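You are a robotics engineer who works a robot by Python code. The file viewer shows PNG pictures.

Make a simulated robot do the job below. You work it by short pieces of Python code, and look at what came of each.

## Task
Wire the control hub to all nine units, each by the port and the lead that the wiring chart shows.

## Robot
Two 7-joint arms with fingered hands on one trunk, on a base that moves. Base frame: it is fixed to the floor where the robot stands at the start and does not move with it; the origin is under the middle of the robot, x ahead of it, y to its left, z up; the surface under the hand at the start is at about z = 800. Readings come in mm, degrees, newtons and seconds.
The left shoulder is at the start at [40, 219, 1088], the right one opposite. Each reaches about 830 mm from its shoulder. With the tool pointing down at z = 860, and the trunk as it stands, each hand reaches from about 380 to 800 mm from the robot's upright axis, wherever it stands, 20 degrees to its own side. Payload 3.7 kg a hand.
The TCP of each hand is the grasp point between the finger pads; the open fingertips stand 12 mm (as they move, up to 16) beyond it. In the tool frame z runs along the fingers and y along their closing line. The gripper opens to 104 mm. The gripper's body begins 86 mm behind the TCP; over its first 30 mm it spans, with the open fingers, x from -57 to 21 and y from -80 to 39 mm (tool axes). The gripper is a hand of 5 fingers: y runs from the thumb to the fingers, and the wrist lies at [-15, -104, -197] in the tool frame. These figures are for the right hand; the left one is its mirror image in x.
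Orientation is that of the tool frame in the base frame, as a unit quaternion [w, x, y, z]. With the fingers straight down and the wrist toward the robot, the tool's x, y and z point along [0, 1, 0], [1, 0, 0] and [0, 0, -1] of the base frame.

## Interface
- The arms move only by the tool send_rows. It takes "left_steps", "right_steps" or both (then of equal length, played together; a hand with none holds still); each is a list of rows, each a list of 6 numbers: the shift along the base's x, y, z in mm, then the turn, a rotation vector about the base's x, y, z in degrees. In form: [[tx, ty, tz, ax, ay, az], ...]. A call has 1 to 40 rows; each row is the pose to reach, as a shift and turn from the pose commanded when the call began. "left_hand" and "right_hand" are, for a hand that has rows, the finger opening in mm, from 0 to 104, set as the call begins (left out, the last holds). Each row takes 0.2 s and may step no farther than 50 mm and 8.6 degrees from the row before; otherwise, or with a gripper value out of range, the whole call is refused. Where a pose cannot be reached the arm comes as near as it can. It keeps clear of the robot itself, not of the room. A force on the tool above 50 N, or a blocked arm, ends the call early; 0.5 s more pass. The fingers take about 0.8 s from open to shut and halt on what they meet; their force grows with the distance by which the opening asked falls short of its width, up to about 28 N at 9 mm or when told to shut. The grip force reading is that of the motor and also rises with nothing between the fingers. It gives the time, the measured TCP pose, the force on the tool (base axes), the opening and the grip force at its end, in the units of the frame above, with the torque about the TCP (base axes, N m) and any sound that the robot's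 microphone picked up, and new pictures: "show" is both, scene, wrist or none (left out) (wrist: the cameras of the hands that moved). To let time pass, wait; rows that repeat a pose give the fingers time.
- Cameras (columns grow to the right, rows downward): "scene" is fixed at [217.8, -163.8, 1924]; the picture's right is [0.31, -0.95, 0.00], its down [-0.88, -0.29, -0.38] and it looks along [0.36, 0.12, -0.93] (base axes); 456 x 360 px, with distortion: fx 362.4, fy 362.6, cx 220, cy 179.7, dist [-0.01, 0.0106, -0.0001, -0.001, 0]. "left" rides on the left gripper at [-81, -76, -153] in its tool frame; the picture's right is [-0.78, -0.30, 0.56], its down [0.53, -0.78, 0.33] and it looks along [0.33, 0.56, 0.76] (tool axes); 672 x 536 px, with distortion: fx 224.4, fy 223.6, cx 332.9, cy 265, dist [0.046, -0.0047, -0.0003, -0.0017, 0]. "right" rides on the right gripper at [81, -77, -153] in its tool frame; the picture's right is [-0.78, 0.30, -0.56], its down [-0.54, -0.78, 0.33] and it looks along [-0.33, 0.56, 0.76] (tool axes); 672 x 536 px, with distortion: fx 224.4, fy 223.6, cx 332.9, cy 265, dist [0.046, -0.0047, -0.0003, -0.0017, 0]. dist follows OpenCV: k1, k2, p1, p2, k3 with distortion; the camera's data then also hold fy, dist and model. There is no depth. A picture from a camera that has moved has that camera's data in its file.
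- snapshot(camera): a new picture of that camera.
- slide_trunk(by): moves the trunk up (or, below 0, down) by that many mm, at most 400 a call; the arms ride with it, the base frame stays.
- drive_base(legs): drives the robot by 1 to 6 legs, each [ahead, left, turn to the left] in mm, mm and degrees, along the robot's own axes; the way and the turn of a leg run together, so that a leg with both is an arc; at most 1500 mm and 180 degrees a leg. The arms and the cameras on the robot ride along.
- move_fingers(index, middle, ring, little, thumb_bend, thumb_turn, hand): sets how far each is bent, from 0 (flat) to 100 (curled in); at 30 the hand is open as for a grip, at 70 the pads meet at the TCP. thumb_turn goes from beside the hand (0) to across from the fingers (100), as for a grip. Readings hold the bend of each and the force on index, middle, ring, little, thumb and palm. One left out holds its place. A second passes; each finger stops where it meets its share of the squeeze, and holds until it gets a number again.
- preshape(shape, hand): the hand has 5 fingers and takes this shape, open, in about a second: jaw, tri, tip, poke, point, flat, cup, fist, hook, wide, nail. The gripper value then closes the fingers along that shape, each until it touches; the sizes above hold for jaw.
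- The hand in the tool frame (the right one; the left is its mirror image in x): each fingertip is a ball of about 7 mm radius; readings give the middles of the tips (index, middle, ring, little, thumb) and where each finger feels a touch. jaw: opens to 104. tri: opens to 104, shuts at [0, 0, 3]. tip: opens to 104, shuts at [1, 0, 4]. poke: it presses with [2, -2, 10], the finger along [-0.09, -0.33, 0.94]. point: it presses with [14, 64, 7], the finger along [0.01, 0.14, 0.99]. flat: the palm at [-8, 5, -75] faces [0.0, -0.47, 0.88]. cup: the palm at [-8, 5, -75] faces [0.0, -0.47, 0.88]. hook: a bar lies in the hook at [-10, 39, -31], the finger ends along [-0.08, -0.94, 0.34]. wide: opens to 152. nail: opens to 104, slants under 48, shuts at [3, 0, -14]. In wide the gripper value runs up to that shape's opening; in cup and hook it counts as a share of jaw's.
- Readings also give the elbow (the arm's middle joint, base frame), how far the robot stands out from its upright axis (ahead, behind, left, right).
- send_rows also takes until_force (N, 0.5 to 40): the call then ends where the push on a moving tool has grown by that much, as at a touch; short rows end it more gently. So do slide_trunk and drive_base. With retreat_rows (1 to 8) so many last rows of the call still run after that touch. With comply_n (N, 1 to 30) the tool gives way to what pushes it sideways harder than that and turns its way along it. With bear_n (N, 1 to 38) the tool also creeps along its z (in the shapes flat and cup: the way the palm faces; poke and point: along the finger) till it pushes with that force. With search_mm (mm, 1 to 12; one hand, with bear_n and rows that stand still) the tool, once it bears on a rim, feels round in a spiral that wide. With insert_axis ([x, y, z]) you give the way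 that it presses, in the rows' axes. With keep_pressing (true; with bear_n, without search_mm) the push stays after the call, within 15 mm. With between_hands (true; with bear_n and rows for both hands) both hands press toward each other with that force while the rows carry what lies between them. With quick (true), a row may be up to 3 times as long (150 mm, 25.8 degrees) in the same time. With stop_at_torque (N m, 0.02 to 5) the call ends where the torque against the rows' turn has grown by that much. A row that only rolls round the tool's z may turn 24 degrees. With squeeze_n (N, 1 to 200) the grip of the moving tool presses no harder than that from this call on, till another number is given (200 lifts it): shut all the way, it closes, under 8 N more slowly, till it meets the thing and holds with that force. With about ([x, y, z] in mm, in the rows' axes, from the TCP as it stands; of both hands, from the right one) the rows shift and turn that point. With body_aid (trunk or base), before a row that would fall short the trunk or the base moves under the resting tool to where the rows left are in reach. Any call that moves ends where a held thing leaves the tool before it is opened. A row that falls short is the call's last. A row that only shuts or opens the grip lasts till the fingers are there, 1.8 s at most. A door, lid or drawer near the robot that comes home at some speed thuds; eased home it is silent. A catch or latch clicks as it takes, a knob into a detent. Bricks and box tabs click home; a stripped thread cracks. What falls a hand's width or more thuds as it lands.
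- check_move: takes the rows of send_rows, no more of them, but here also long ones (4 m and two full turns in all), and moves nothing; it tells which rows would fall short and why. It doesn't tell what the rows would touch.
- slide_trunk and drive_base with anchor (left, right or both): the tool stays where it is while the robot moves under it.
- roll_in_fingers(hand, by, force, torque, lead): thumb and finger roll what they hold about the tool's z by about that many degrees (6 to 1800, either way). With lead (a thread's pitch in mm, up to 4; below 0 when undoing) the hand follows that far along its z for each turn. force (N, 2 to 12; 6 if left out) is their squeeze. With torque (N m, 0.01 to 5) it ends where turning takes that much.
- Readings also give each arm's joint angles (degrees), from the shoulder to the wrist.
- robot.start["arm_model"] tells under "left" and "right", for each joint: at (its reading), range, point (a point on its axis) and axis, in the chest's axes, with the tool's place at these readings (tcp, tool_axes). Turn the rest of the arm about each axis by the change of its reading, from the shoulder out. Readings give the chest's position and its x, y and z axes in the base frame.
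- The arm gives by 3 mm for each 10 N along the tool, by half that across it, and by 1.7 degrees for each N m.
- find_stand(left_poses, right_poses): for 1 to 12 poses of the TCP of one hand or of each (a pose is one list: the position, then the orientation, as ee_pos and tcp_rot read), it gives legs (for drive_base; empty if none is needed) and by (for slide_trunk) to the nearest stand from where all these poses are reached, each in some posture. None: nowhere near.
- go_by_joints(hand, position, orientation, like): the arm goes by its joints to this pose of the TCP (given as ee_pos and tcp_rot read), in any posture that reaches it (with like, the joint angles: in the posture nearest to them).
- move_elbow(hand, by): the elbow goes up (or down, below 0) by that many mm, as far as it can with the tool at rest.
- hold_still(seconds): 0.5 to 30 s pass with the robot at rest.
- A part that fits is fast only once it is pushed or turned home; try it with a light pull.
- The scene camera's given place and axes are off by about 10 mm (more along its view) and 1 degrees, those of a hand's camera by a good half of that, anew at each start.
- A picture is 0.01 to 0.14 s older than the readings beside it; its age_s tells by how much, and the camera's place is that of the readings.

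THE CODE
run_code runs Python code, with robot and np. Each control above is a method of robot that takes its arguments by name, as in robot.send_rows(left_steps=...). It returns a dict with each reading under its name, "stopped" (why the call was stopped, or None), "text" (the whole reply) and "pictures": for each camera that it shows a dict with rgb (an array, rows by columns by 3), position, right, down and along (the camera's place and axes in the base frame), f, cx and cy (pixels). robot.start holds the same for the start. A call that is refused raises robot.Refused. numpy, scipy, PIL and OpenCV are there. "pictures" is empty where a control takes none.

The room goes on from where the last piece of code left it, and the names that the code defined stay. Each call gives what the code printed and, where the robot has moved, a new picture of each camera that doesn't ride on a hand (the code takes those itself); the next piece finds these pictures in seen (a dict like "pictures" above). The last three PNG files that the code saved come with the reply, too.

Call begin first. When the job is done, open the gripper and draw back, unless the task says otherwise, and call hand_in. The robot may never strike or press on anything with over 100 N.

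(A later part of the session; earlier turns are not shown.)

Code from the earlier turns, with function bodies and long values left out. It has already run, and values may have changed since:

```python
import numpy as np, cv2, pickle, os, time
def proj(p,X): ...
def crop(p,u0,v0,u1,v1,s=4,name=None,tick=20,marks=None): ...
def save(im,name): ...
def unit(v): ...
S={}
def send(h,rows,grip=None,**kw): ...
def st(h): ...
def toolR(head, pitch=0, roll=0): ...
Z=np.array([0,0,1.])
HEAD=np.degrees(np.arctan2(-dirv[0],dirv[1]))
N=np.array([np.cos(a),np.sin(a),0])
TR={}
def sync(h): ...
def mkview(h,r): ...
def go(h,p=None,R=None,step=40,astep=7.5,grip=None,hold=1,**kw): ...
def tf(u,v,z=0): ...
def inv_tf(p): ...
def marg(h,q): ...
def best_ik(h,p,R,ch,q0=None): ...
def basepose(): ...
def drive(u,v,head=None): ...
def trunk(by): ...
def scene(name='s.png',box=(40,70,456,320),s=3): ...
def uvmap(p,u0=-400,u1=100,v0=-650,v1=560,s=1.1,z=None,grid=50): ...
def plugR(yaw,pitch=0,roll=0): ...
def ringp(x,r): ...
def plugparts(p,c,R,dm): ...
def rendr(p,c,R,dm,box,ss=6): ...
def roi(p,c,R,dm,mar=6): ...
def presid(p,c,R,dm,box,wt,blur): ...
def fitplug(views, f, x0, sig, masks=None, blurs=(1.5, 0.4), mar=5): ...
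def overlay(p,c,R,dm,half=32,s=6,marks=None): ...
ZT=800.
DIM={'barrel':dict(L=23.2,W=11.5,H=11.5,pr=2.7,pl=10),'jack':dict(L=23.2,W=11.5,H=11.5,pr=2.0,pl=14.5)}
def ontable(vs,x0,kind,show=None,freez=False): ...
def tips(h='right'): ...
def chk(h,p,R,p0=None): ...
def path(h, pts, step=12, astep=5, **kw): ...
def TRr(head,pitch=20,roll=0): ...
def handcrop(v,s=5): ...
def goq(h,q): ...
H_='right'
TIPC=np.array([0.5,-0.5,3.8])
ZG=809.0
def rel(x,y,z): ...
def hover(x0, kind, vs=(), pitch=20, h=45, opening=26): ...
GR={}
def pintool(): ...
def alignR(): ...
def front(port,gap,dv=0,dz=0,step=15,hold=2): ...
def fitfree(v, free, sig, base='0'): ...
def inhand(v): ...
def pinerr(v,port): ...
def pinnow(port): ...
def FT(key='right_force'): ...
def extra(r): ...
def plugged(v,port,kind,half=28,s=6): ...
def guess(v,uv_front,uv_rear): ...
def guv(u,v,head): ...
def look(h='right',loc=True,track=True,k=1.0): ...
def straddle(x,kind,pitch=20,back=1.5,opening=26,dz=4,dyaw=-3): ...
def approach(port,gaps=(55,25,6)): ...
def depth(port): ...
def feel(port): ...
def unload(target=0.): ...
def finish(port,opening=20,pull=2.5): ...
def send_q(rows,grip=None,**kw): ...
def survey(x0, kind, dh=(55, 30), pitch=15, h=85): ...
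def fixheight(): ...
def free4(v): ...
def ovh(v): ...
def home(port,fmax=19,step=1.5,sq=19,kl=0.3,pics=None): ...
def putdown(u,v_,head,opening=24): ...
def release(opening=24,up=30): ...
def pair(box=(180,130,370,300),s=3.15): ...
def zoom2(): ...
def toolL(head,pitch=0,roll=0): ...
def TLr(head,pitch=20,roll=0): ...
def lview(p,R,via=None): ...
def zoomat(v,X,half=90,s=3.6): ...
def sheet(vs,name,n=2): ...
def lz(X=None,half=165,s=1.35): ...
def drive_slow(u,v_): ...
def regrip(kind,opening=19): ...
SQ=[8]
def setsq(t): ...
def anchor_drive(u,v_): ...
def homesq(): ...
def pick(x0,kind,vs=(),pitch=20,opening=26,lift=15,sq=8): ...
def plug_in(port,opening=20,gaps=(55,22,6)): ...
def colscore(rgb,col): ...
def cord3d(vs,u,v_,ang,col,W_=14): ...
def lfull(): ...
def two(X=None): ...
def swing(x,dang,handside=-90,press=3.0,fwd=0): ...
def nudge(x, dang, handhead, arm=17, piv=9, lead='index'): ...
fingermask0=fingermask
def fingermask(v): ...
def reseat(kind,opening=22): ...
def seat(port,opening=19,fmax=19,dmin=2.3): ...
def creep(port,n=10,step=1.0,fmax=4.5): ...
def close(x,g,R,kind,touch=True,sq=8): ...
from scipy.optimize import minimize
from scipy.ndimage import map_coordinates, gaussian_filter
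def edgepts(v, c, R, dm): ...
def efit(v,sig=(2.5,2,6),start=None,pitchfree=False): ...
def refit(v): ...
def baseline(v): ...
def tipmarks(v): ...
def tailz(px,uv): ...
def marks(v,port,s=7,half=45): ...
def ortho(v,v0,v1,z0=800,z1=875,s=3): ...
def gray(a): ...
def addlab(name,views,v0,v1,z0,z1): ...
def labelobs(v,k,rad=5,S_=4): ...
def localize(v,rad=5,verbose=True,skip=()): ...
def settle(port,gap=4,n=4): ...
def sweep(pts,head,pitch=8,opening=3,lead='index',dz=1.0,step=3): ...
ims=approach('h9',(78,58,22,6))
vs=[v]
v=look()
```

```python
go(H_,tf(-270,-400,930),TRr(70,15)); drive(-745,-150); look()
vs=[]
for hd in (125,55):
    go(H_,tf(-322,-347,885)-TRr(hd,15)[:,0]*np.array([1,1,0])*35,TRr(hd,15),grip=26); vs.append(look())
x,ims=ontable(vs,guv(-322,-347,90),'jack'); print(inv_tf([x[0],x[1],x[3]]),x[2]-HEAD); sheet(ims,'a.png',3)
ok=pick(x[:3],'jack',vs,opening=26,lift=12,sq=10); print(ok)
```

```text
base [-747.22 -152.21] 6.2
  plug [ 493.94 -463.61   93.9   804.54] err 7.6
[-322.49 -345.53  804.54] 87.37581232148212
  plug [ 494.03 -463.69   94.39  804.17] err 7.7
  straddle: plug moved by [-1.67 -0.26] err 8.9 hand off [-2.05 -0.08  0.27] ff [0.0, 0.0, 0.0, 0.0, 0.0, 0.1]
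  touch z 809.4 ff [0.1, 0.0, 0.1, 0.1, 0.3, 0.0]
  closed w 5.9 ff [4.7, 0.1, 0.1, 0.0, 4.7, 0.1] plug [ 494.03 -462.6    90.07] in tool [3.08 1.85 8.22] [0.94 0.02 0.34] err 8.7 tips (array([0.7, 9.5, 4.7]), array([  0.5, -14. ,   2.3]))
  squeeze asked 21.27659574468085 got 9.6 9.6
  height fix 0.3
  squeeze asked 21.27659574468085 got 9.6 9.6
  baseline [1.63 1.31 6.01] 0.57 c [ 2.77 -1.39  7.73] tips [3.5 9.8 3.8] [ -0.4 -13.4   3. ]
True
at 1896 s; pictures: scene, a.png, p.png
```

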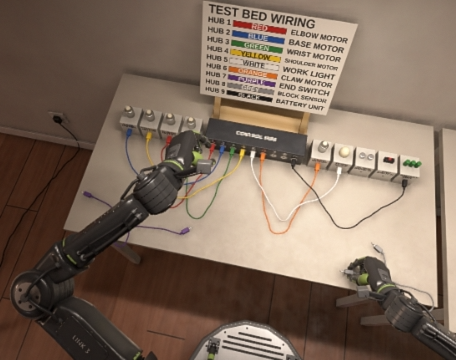

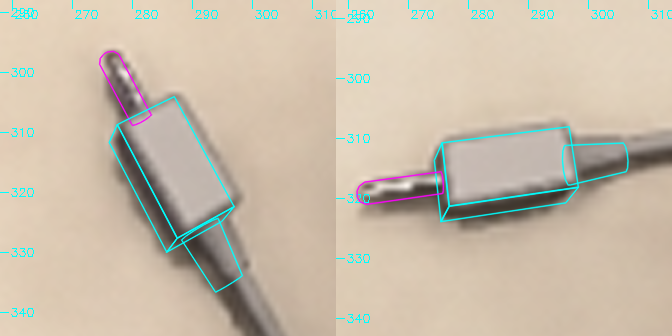

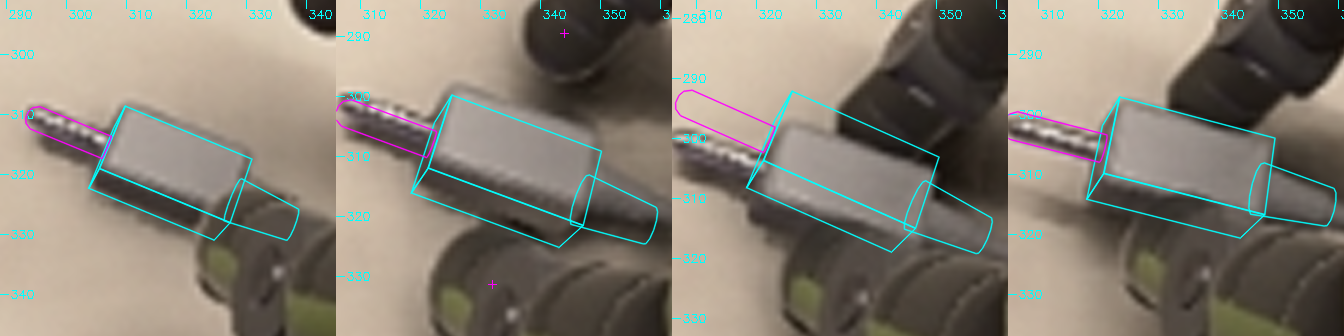

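```python
ok=path(H_,[(tf(-305,-360,900),TRr(88,25)),(tf(-275,-385,1000),TRr(80,35)),(tf(-255,-400,1100),TRr(70,50))],step=11,astep=3.5)
s1=robot.snapshot(camera='scene')['pictures']['scene']; v=look()
sheet([crop(s1,280,160,456,340,4,tick=0),v['rgb']],'a.png',2); print(ok,S['right_finger forces'])
```

```text
True [9.6, 0.1, 0.0, 0.0, 9.5, 0.1]
at 1904 s; pictures: scene, a.png
```

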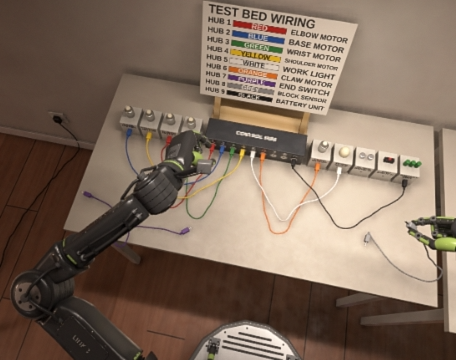

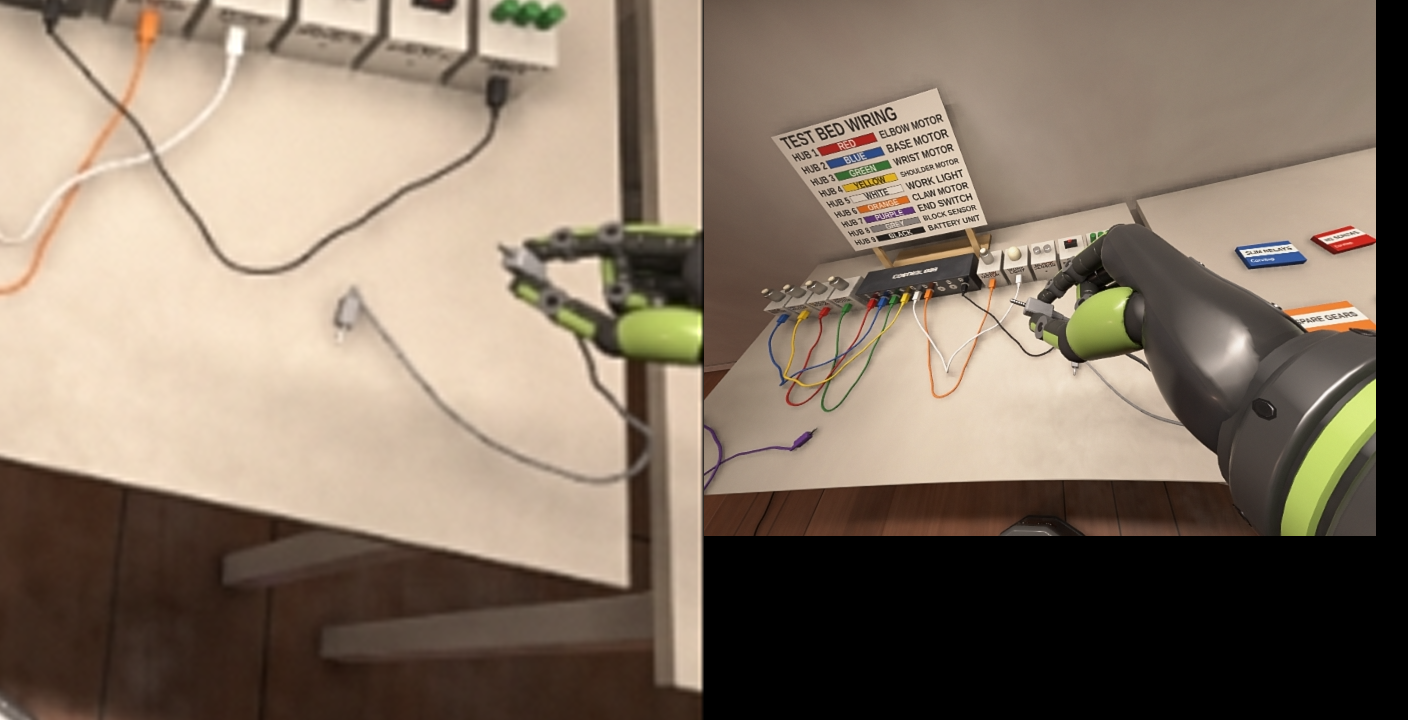

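```python
R=TRr(50,90)
ok=path(H_,[(tf(-262,-405,1200),TRr(62,62)),(tf(-268,-405,1310),TRr(55,78)),(tf(-275,-400,1412),R)],step=9,astep=3.5)
robot.hold_still(seconds=2); s1=robot.snapshot(camera='scene')['pictures']['scene']; print(ok); st('right')
sheet([crop(s1,280,140,456,320,4,tick=0)],'a.png',2)
```

```text
True
right t 1912.1 pos [547.6, -511.5, 1412.1] q [-0.335, 0.622, 0.336, 0.622] F [-0.3, 0.1, -0.4] w 5.4 gf 9.6 ff [9.5, 0.1, 0.0, 0.0, 9.4, 0.0] J [108.8, 68.4, -53.5, 114.2, 66.9, -61.9, 129.0]
at 1914 s; pictures: scene, a.png
```

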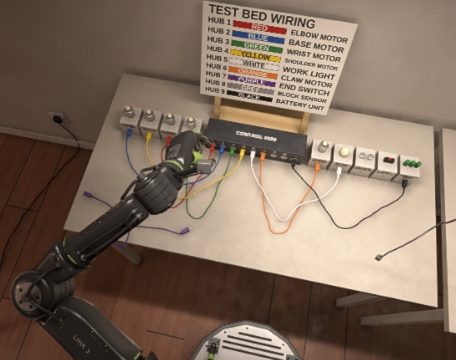

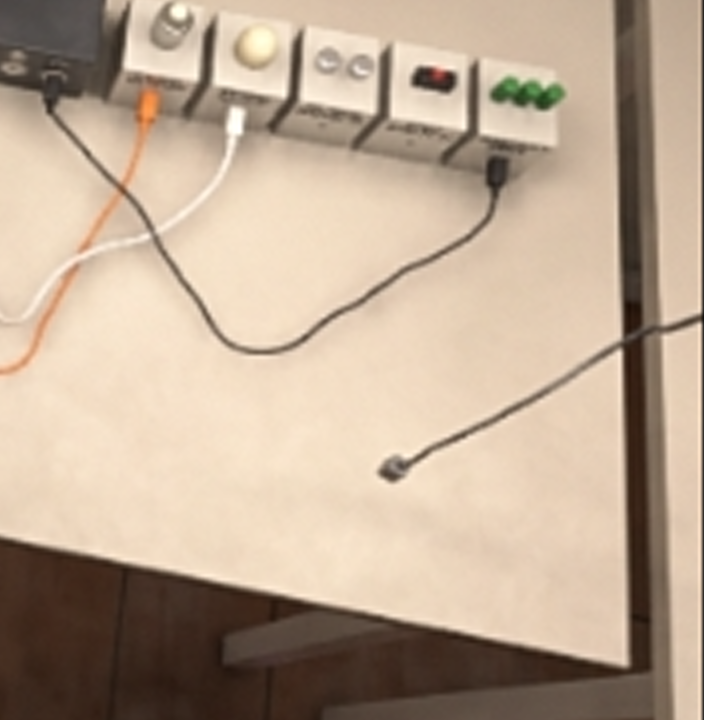

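```python
drive_slow(-750,300); sync('right'); print(inv_tf(TR[H_][0]))
p0=tf(-305,70,0); d=unit(tf(-110,-355,0)-p0)
ok=path(H_,[(p0+Z*1410,R)],step=6); robot.hold_still(seconds=3)
s0=robot.snapshot(camera='scene')['pictures']['scene']
path(H_,[(p0+Z*1380,R),(p0+d*8+Z*1355,R)],step=5); robot.hold_still(seconds=1)
s1=robot.snapshot(camera='scene')['pictures']['scene']
path(H_,[(p0+d*55+Z*1322,R),(p0+d*130+Z*1255,TRr(45,80))],step=7,astep=3); robot.hold_still(seconds=1)
s2=robot.snapshot(camera='scene')['pictures']['scene']
sheet([crop(s,160,130,360,290,3,tick=0) for s in (s0,s1,s2)],'a.png',3); st('right')
```

```text
None [-748.19  305.67    0.  ] [-277.78   60.73 1412.  ]
[-277.78   60.73 1412.  ]
right t 1939.0 pos [530.5, -159.9, 1255.8] q [-0.278, 0.69, 0.331, 0.58] F [-0.5, -0.1, -0.4] w 4.0 gf 9.2 ff [9.4, 0.0, 0.0, 0.0, 9.5, 0.0] J [88.4, 91.3, -59.2, 118.5, 67.6, -40.1, 117.5]
at 1941 s; pictures: scene, a.png
```

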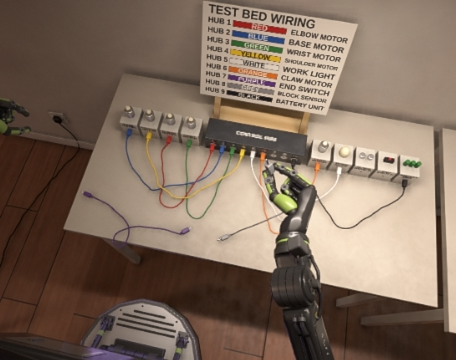

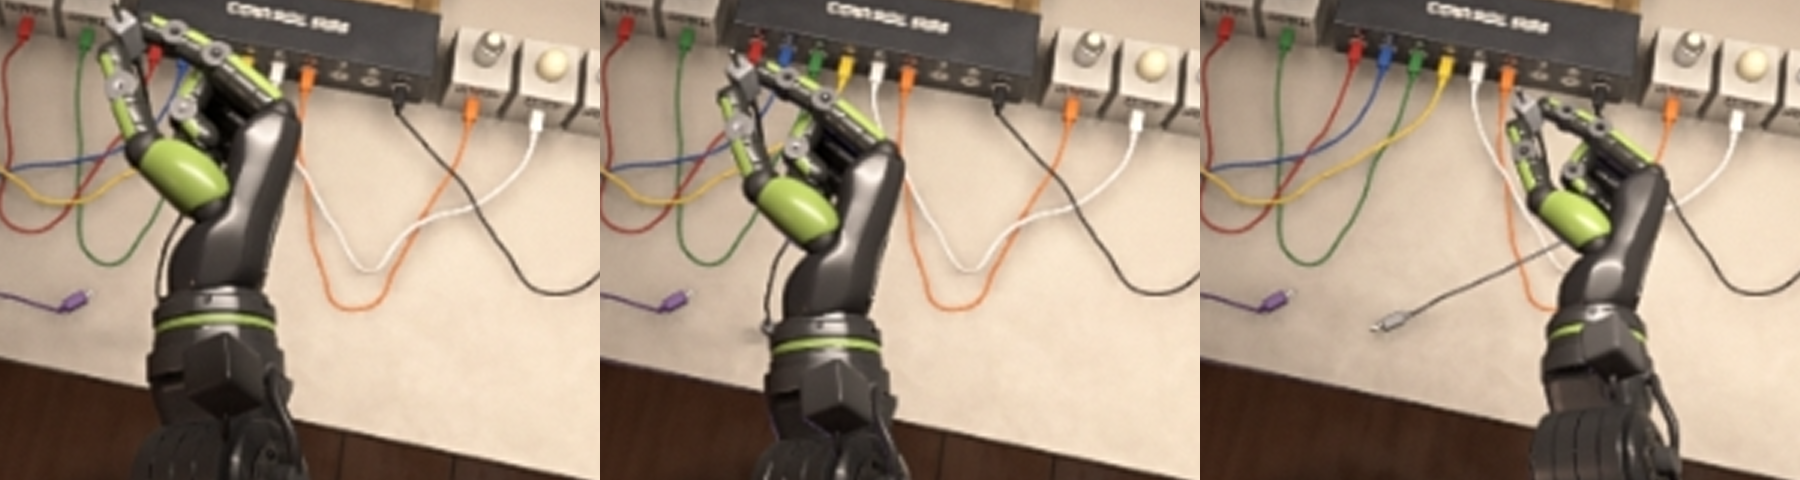

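```python
v=look(loc=False); im0=handcrop(v,4)
path(H_,[(tf(-215,-135,1160),TRr(40,62))],step=10,astep=3.5)
anchor_drive(-660,-10); look()
path(H_,[(tf(-175,-235,1045),TRr(20,40)),(tf(-135,-315,930),TRr(0,25)),(tf(-102,-352,860),TRr(-15,20))],step=11,astep=3.5)
v=look(); im1=handcrop(v,4); print(S['right_width'],tips())
v=putdown(-95,-355,-22); im2=handcrop(v,4)
release(26,50); go(H_,tf(-125,-360,895),TRr(30,15)); v=look(); vs=[v]
sheet([im0,im1,im2,uvmap(v,-260,0,-470,-220,1.6,806,50)],'a.png',4)
```

```text
base None [-659.66   -2.69    0.  ] hand [-210.21 -127.37 1159.2 ]
6.6 (array([1.4, 9.3, 5.1]), array([  1.7, -12.9,   2.8]))
  put z 809.5099254206959
at 1971 s; pictures: scene, a.png
```

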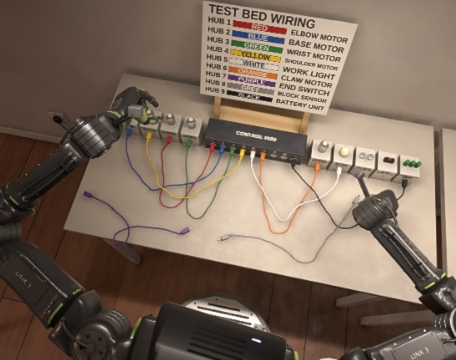

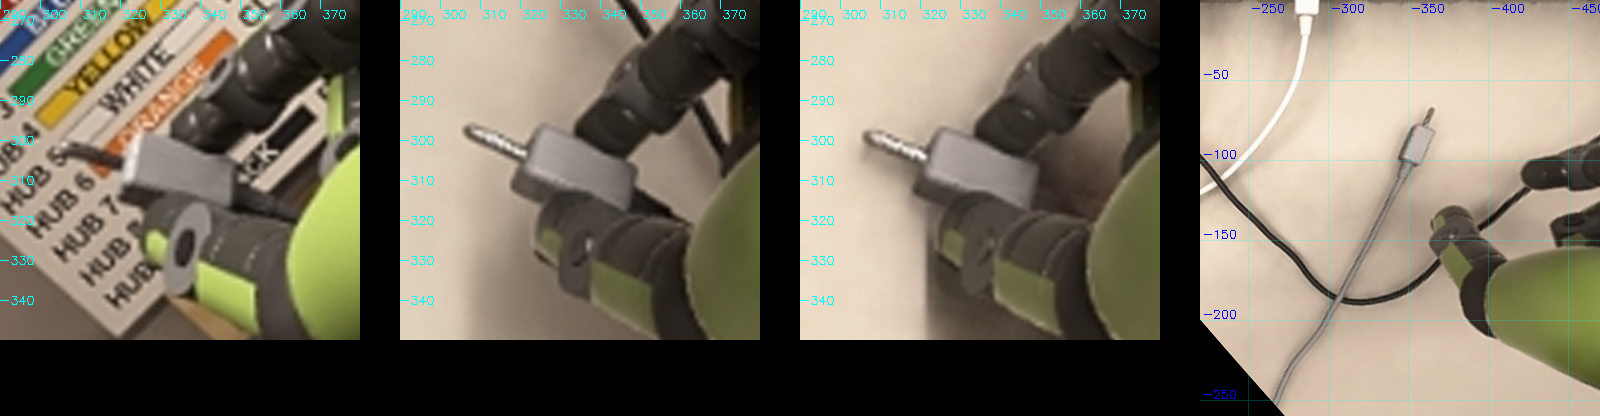

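```python
def etable(vs,x0,kind,freez=False,sig=(4,4,10),show=True):
    dm=DIM[kind]; G=[]
    for p in vs:
        c=proj(p,np.array([[x0[0],x0[1],806.]]))[0]; o=np.clip(np.round(c).astype(int)-50,0,[572,436])
        G.append((o,np.log(p['rgb'][o[1]:o[1]+100,o[0]:o[0]+100].astype(np.float32)+25),fingermask0(p)))
    def mk(s):
        gs=[np.stack([gaussian_filter(g[...,k],s) for k in range(3)]) for o,g,f in G]
        def cost(y):
            c=np.array([x0[0]+y[0],x0[1]+y[1],ZT+5.8+(y[3] if len(y)>3 else 0)]); R=plugR(x0[2]+y[2]); tot=0
            for p,(o,_,fm),g in zip(vs,G,gs):
                P,T,w=edgepts(p,c,R,dm); a=proj(p,P); t=proj(p,P+T)-a; t/=np.linalg.norm(t,axis=1)[:,None]; n=np.c_[-t[:,1],t[:,0]]
                k=1-map_coordinates(fm,[a[:,1],a[:,0]],order=1); pa,pb=a+n*.6-o,a-n*.6-o
                d=np.stack([map_coordinates(g[j],[pa[:,1],pa[:,0]],order=1,mode='nearest')-map_coordinates(g[j],[pb[:,1],pb[:,0]],order=1,mode='nearest') for j in range(3)])
                m=np.sqrt((d**2).mean(0)); m=m/(m+.12); tot+=(w*k*m).sum()/((w*k).sum()*.7+w.sum()*.3)
            return -tot/len(vs)+.004*((np.array(y[:3])/sig)**2).sum()
        return cost
    c1=mk(.9); c2=mk(.5)
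    grid=[(a,b,c) for a in np.arange(-4.5,4.6,1.5) for b in np.arange(-4.5,4.6,1.5) for c in (-10,-5,0,5,10)]
    sc=[c1(g) for g in grid]; best=None
    for i in np.argsort(sc)[:3]:
        y0=np.array(list(grid[i])+([0] if freez else [])); sm=np.vstack([y0,y0+np.diag([.7,.7,2,.7][:len(y0)])])
        r=minimize(c2,y0,method='Nelder-Mead',options=dict(xatol=.05,fatol=1e-4,initial_simplex=sm))
        if best is None or r.fun<best.fun: best=r
    y=best.x; x=np.array([x0[0]+y[0],x0[1]+y[1],x0[2]+y[2],ZT+5.8+(y[3] if freez else 0)])
    print('  eplug',inv_tf([x[0],x[1],x[3]]),round(x[2]-HEAD,1),'score',round(-best.fun,2))
    return x,[overlay(p,np.array([x[0],x[1],x[3]]),plugR(x[2]),dm,half=30) for p in vs]
go(H_,tf(-125,-350,875),TRr(-5,15)); vs.append(look())
go(H_,tf(-110,-385,875),TRr(65,15)); vs.append(look())
x,ims=etable(vs,guv(-91,-355,-22),'jack',freez=True); sheet(ims,'a.png',3)
```

```text
eplug [ -90.92 -353.39  807.34] -26.1 score 0.55
at 1976 s; pictures: scene, a.png
```

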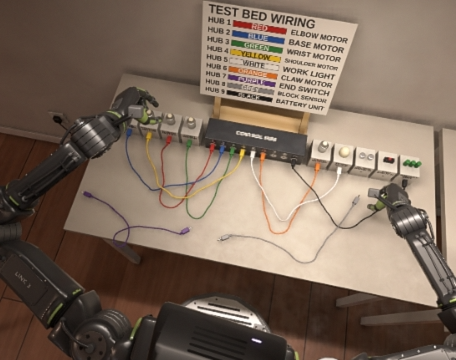

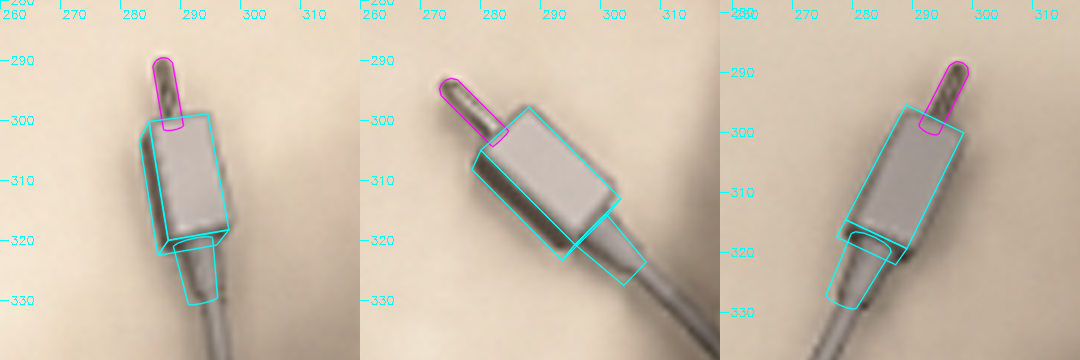

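```python
def pick2(x,kind,vs,opening=24,lift=12,sq=8,back=1.5):
    ims=[]; R=toolR(x[2]-3,20); gp=lambda x:np.array([x[0],x[1],ZG])-plugR(x[2])[:,0]*back
    go(H_,gp(x)+Z*45-R@TIPC,R,grip=opening,step=20,hold=2); v=look()
    x,i_=etable(list(vs)+[v],x[:3],kind); ims.append(i_[-1]); R=toolR(x[2]-3,20)
    go(H_,gp(x)+Z*9-R@TIPC,R,step=8,hold=2); v=look()
    x2,i_=etable([v],x[:3],kind,sig=(2,2,4)); ims.append(i_[-1])
    if np.linalg.norm(x2[:2]-x[:2])<4: x=x2
    go(H_,gp(x)+Z*3-R@TIPC,R,step=3,hold=0)
    r=send_q([[0,0,-i*.8,0,0,0] for i in range(1,13)],until_force=2.0); v=look(k=.5); zt=(v['tp']+v['tR']@TIPC)[2]; print('  touch z',round(zt,1))
    if zt>811.5: print('  TOO HIGH'); sheet(ims+[handcrop(v,4)],'p.png',4); return False
    send(H_,[[0,0,.5,0,0,0]]); SQ[0]=sq; send(H_,[[0]*6]*8,0,squeeze_n=sq); setsq(sq)
    GR['kind']=kind; v=look(k=.5); ims.append(baseline(v)); print('  plug z on table',round((v['tp']+v['tR']@GR['c'])[2],1))
    go(H_,TR[H_][0]+Z*lift,None,step=5,hold=1); v=look(k=.5); ims.append(baseline(v)); sheet(ims,'p.png',4)
    return S['right_finger forces'][0]>4
ok=pick2(x,'jack',vs); print(ok)
```

```text
eplug [ -90.87 -353.76  805.8 ] -26.0 score 0.52
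  eplug [ -93.24 -353.49  805.8 ] -21.8 score 0.57
  touch z 810.5
  squeeze asked 16.410256410256412 got 7.2 7.3
  baseline [0.92 1.16 0.81] 0.56 c [ 2.11 -1.21  7.49] tips [1.2 9.2 4.2] [ -0.1 -13.6   2.9]
  plug z on table 806.8
  baseline [0.86 1.24 0.29] 0.58 c [ 2.05 -1.29  7.47] tips [1.2 9.2 4.2] [ -0.1 -13.6   2.9]
True
at 1989 s; pictures: scene, p.png
```

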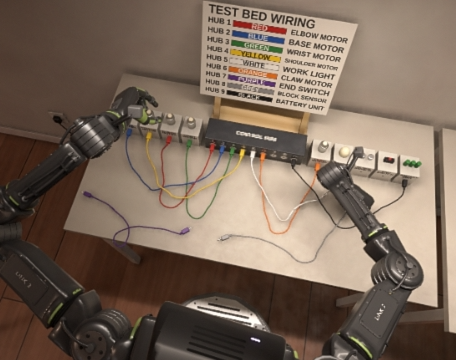

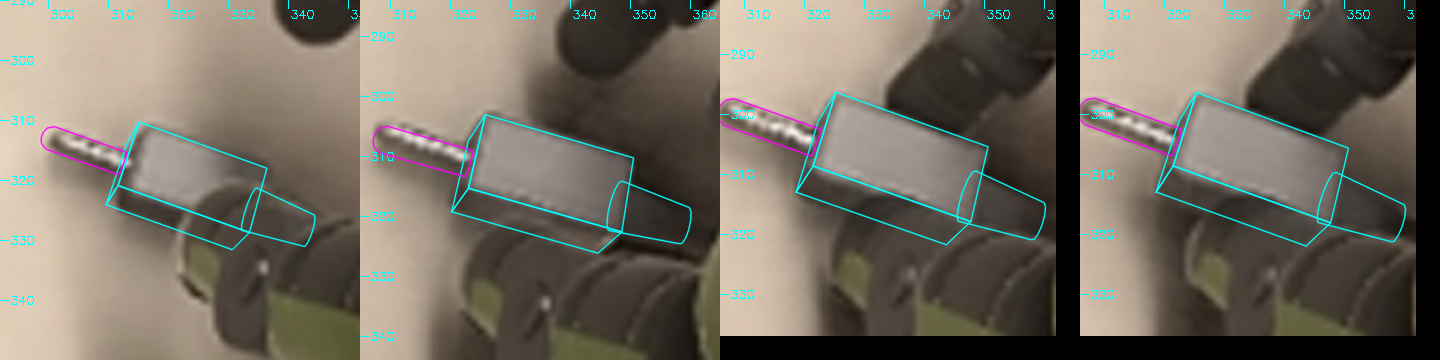

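```python
path(H_,[(tf(-105,-355,838),TRr(0,20))],step=6,astep=4); setsq(8); VERB=True
ims=approach('sensor',(78,60,22,6)); VERB=False; print('axis',GR['R'][:,0],tips())
ims=[ims[1],settle('sensor',3)]
im2=creep('sensor',9,1.0,3.5)
sheet(ims,'p.png',5); sheet(im2,'a.png',5)
```

```text
squeeze asked 16.410256410256412 got 7.2 7.3
  localize ['sensor', 'switch', 'Lswitch', 'Lsensor', 'Llight'] d [ 1.21  0.57  0.22  0.09 -0.02 -0.04] res 0.25 0.39
  refit [-0.29 -0.05 -0.16] 0.6
  gap 78 pin [-77.43  -0.51  -1.04] F [-0.18  0.    0.19]
  localize ['sensor', 'Lswitch', 'Lsensor', 'Llight'] d [ 0.92 -0.37  0.49  0.02 -0.02 -0.04] res 0.11 0.39
  refit [ 0.13 -0.72 -3.29] 0.61
  gap 60 pin [-59.55  -1.78   0.2 ] F [ 0.4   0.29 -0.04]
  localize: too few []
  refit [-0.07 -0.34 -2.77] 0.58
  gap 22 pin [-22.02   0.02   0.6 ] F [ 0.57 -0.15 -0.44]
  localize: too few []
  gap 6 pin [-6.46  0.57  0.57] F [-0.33  0.24 -0.37]
axis [ 0.94 -0.01  0.34] (array([1.2, 9.7, 4.2]), array([  1.6, -13.6,   3.3]))
  refit [-0.01 -0.59 -2.05] 0.58
  settle 0.08 [-3.09 -0.48 -0.86]
  creep -2.8:0.3(-0.1,-0.2) -0.3:-0.1(-0.4,-0.2) 0.1:0.4(0.0,-0.2) 1.0:0.5(-0.6,-0.2) 1.9:1.0(-0.2,-0.1) 3.5:2.0(-0.7,-0.3) 5.3:0.6(-0.2,0.1) 5.1:0.3(0.4,0.1) 4.9:2.5(0.9,0.6)
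at 2004 s; pictures: scene, p.png, a.png
```

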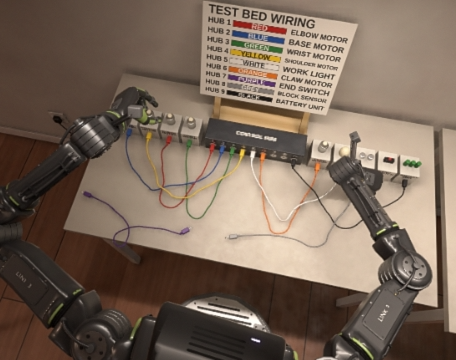

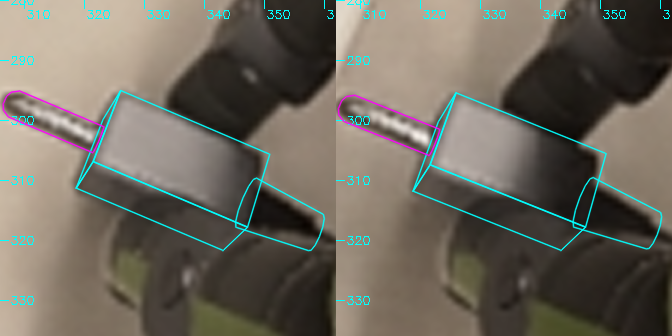

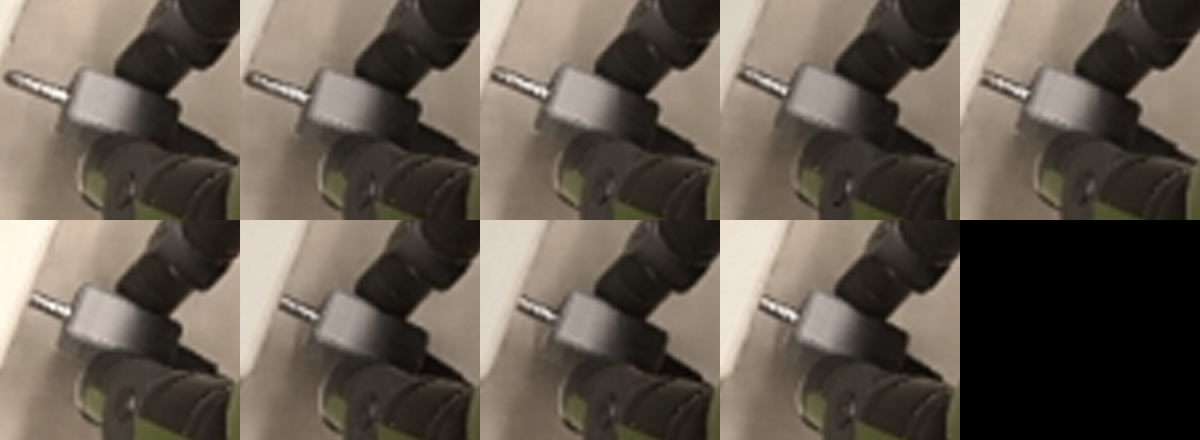

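```python
v=look(loc=False); a1=crop(v,295,275,365,335,7,tick=5); print(tips(),S['right_finger forces'])
go(H_,TR[H_][0]-N*30,None,step=4,hold=2); v=look(); a2=crop(v,295,275,365,335,7,tick=5); print(tips(),S['right_finger forces'])
sheet([a1,a2,crop(GR['vb'],295,275,365,335,7,tick=5)],'a.png',3)
```

```text
(array([1. , 8.6, 4.6]), array([  0.4, -13.2,   2.9])) [12.3, 0.0, 0.0, 0.0, 12.8, 0.0]
(array([ 1.8, 10.4,  3.6]), array([  2.4, -13.2,   3.2])) [7.1, 0.1, 0.0, 0.0, 7.0, 0.0]
at 2006 s; pictures: scene, a.png
```

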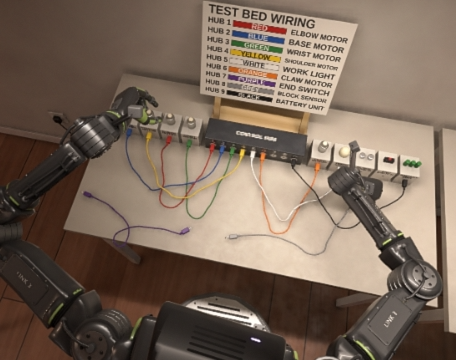

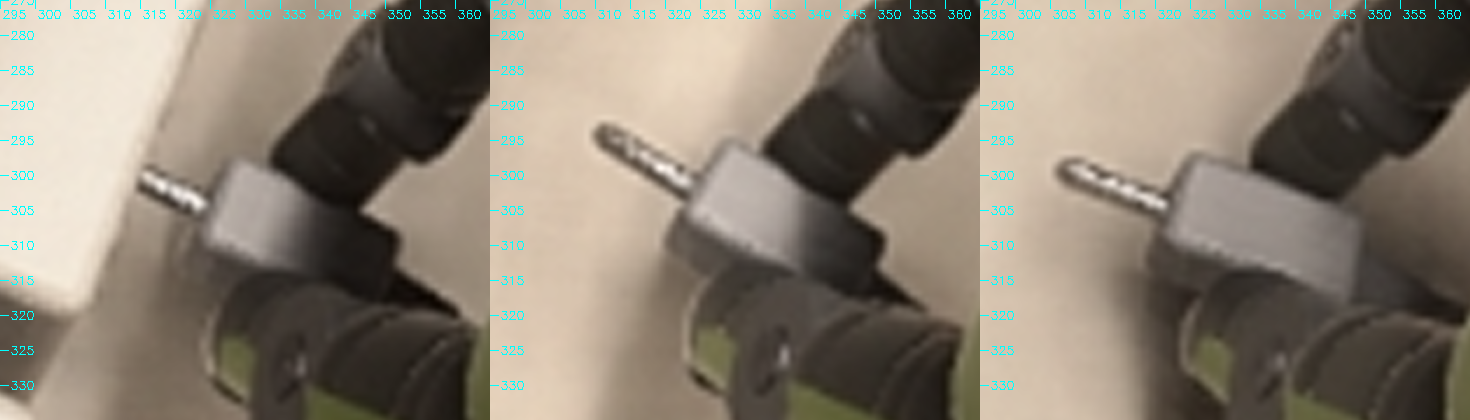

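```python
def repick(u,v_,head,kind,opening=24):
    putdown(u,v_,head); release(opening,45); vs=[]
    for dh in (50,20):
        R=TRr(head+dh,15); go(H_,tf(u,v_,872)-R[:,0]*np.array([1,1,0])*28,R); vs.append(look())
    x,ims=etable(vs,guv(u+2,v_,head),kind,sig=(6,6,15)); sheet(ims,'a.png',2)
    return x,vs
x,vs=repick(-95,-355,-15,'jack')
```

```text
put z 808.5534984883418
  eplug [ -91.69 -354.21  805.8 ] -23.6 score 0.56
at 2018 s; pictures: scene, a.png
```

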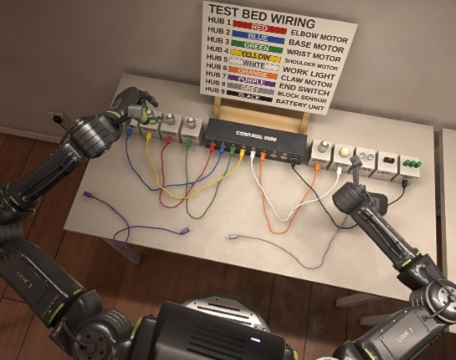

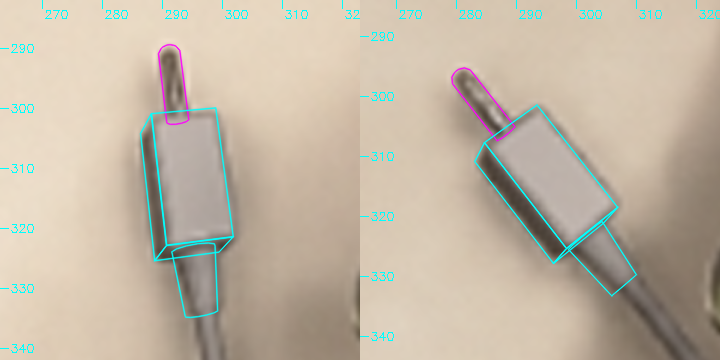

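```python
def touchin(port,f=2.0,n=14):
    r=send(H_,[np.r_[N*.7*i,0,0,0] for i in range(1,n+1)],until_force=f); v=look(loc=False)
    e=(pinerr(v,port)*2+pinnow(port))/3; print('  touchin',e,r['stopped'] and r['stopped'][:18],tips(),S['right_finger forces'][0]); return e,v
ok=pick2(x,'jack',vs,back=.5); print(ok)
path(H_,[(tf(-105,-355,838),TRr(0,20))],step=6,astep=4); setsq(8)
ims=approach('sensor',(78,60,22,6)); print('axis',GR['R'][:,0],tips())
im=settle('sensor',3); v0=look(loc=False)
e,v=touchin('sensor',2.0,12)
sheet([im,crop(v0,295,275,365,335,7,tick=5),crop(v,295,275,365,335,7,tick=5)],'a.png',3)
```

```text
eplug [ -93.09 -353.63  805.8 ] -23.6 score 0.5
  eplug [ -94.74 -354.37  805.8 ] -19.2 score 0.58
  touch z 809.9
  squeeze asked 25.6 got 9.5 9.5
  baseline [-1.81 -0.04  4.2 ] 0.56 c [-0.39  0.14  6.58] tips [ 2.5 10.2  3.2] [ -0.6 -12.3   1.8]
  plug z on table 806.6
  baseline [-2.05  0.11  3.38] 0.54 c [-0.63 -0.    6.5 ] tips [ 2.5 10.2  3.2] [ -0.6 -12.3   1.8]
True
  squeeze asked 25.6 got 9.3 9.3
  refit [ 0.17 -0.98  1.09] 0.55
  gap 78 pin [-77.02  -0.71  -0.41] F [-0.15  0.18 -0.32]
  refit [ 0.01 -0.65  0.56] 0.59
  gap 60 pin [-60.26  -0.07   0.46] F [-0.05  0.19 -0.24]
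  refit [ 0.03 -0.06 -1.66] 0.54
  gap 22 pin [-22.04   0.74  -0.33] F [-0.54 -0.05 -0.33]
  gap 6 pin [-6.4  -0.11 -0.35] F [-0.53  0.17 -0.48]
axis [ 0.94 -0.08  0.34] (array([2.7, 9.8, 3.9]), array([  1.2, -12.1,   1.8]))
  refit [ 0.67 -0.43 -3.83] 0.56
  settle 1.29 [-3.28 -2.23 -1.6 ]
  refit [ 0.76 -0.4  -3.86] 0.56
  settle 0.03 [-2.98 -0.4   0.75]
  stopped: stopped in row 5 (right hand): the force on the tool changed by as much as was asked; the commanded pose now lies on the row's line, as far along as the tool got
  touchin [-0.53  0.46  0.33] stopped in row 5 ( (array([1.3, 9.7, 2.5]), array([  1.3, -11.1,   3.5])) 12.2
at 2039 s; pictures: scene, p.png, a.png
```

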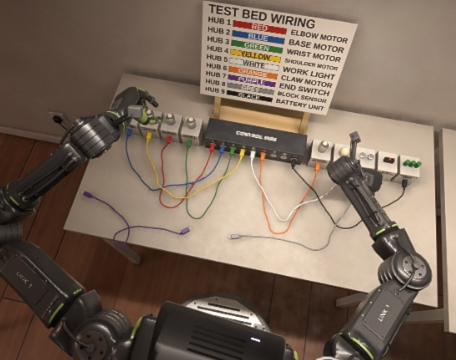

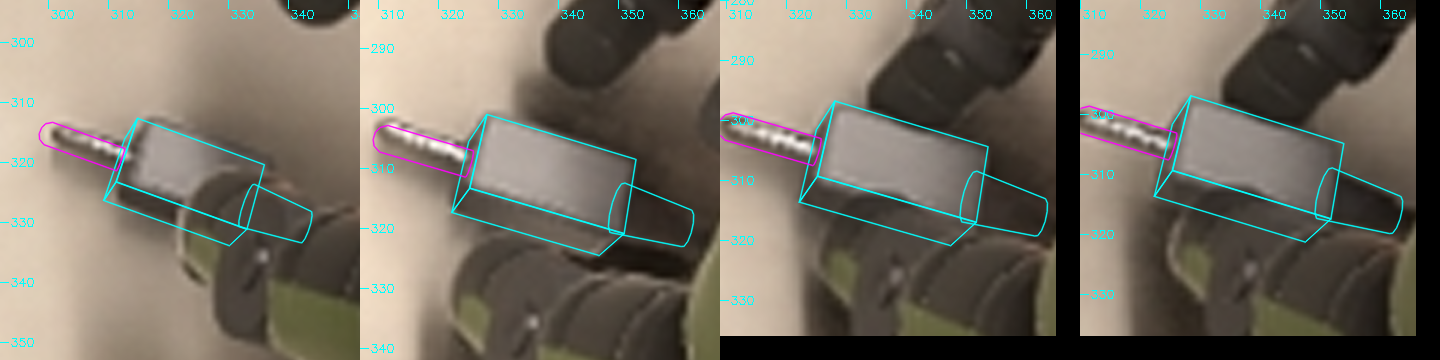

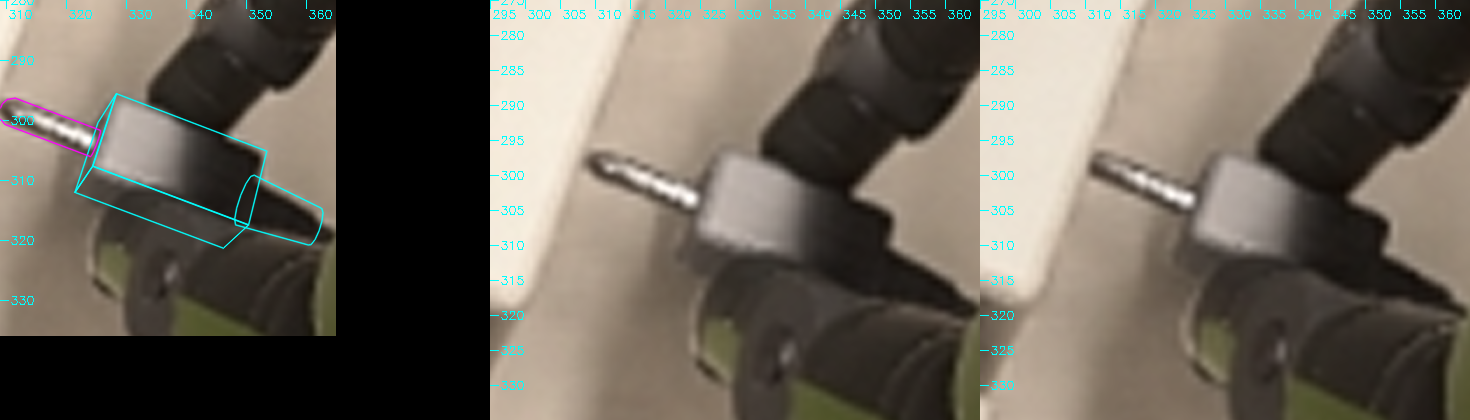

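```python
def creep(port,n=10,step=1.0,fmax=4.5,d=None):
    ims=[];log=[]
    for i in range(n):
        r=send(H_,[np.r_[N*step if d is None else d,0,0,0]]*3); F=FT('right_mean force'); v=look(loc=False); e=(pinerr(v,port)*2+pinnow(port))/3; ti,tt=tips()
        log.append('%.1f:%.1f(%.1f,%.1f|%.1f,%.0f)%s'%(e[0],-F[0],F[1],F[2],tt[0]-ti[0],S['right_finger forces'][0],extra(r) or '')); ims.append(crop(v,300,280,360,325,7,tick=5))
        if F[0]<-fmax or r['stopped']: break
    print('  creep',' '.join(log)); return ims
im2=creep('sensor',4,.8,3.2); sheet(im2,'a.png',4)
```

```text
creep 0.2:0.5(-0.0,-0.5|0.6,10) 0.2:0.6(-0.0,-0.9|0.6,10) 1.9:0.0(-0.4,-1.0|0.6,10) 1.9:0.3(-0.8,-0.6|0.6,10)
at 2042 s; pictures: scene, a.png
```

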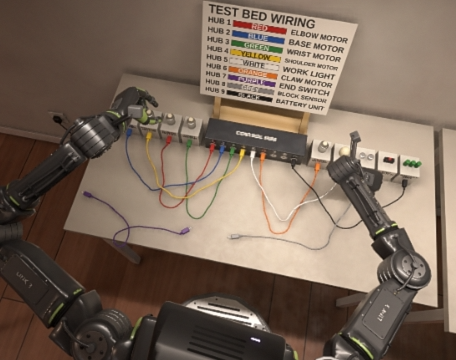

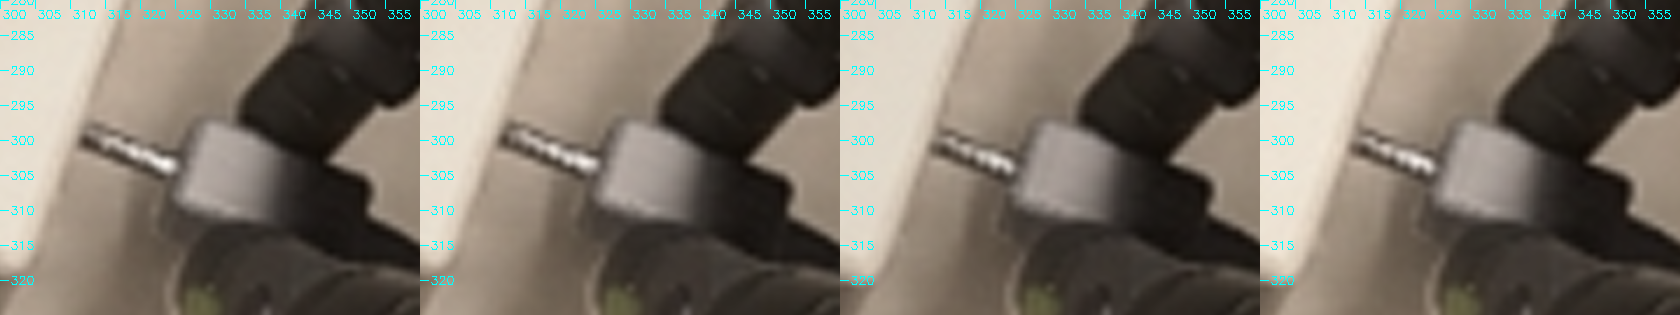

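```python
im2=creep('sensor',5,1.0,1.8); sheet(im2,'a.png',4)
ok=home('sensor',fmax=15,sq=homesq(),pics=True); print(ok)
```

```text
creep 2.6:1.2(-0.9,0.0|0.8,11) 3.7:1.5(-1.1,-0.5|0.9,19) 4.5:2.7(-1.0,-0.3|-1.1,24)
  home 5.7:4.3(-1.1,-0.1|-2.4) 7.9:3.8(-1.4,-0.1|-2.4) 8.4:5.2(-0.8,-0.9|-3.1) 9.1:6.8(-1.6,-0.7|-3.1) 9.5:8.2(-2.0,0.2|-3.1) 9.3:9.7(-2.2,-1.1|-3.1) 11.8:11.1(-2.5,0.3|-3.1) 14.8:8.5(-3.6,0.2|-1.1)['heard: snap'] 15.2:9.8(-3.3,-0.5|-3.2) 15.8:11.9(-2.8,0.2|-3.2) | lat [ 0.99 -0.86]
True
at 2053 s; pictures: scene, a.png, h.png
```

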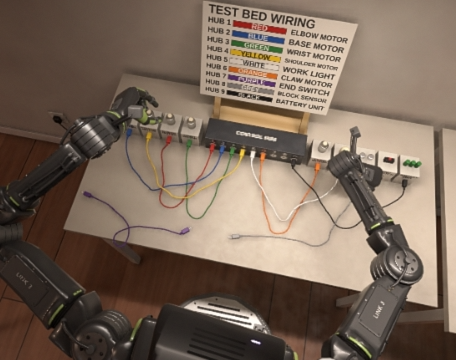

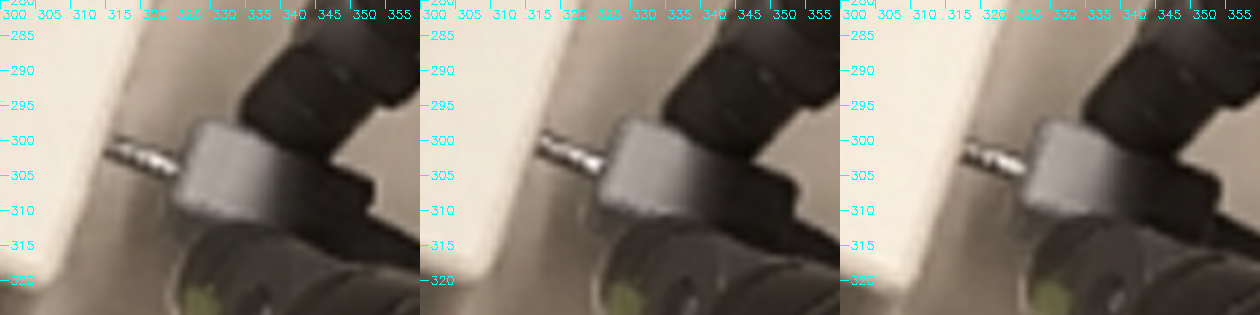

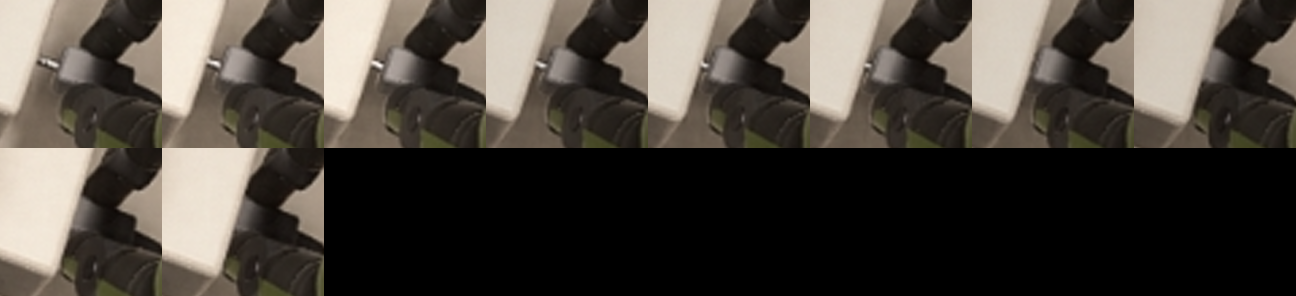

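```python
va,im=finish('sensor',opening=22)
go(H_,tf(-220,-250,980),TRr(70,18),grip=26); drive(-715,130); look()
go(H_,tf(-275,-20,900),TRr(90,15)); v=look(); vs=[v]
sheet([im,uvmap(v,-370,-100,-260,200,2,806,50)],'a.png',2)
```

```text
unloaded [ 0.39 -0.49  0.09] [13.37 -1.01 -0.78]
  pull [2.6  0.54 0.47] [12.92 -1.79 -0.54]
  open 22.7 [0.1, 0.1, 0.1, 0.0, 0.0, 0.0] [-0.15 -0.07  0.13] []
  base [-717.33  130.23] 6.5
at 2080 s; pictures: scene, a.png
```

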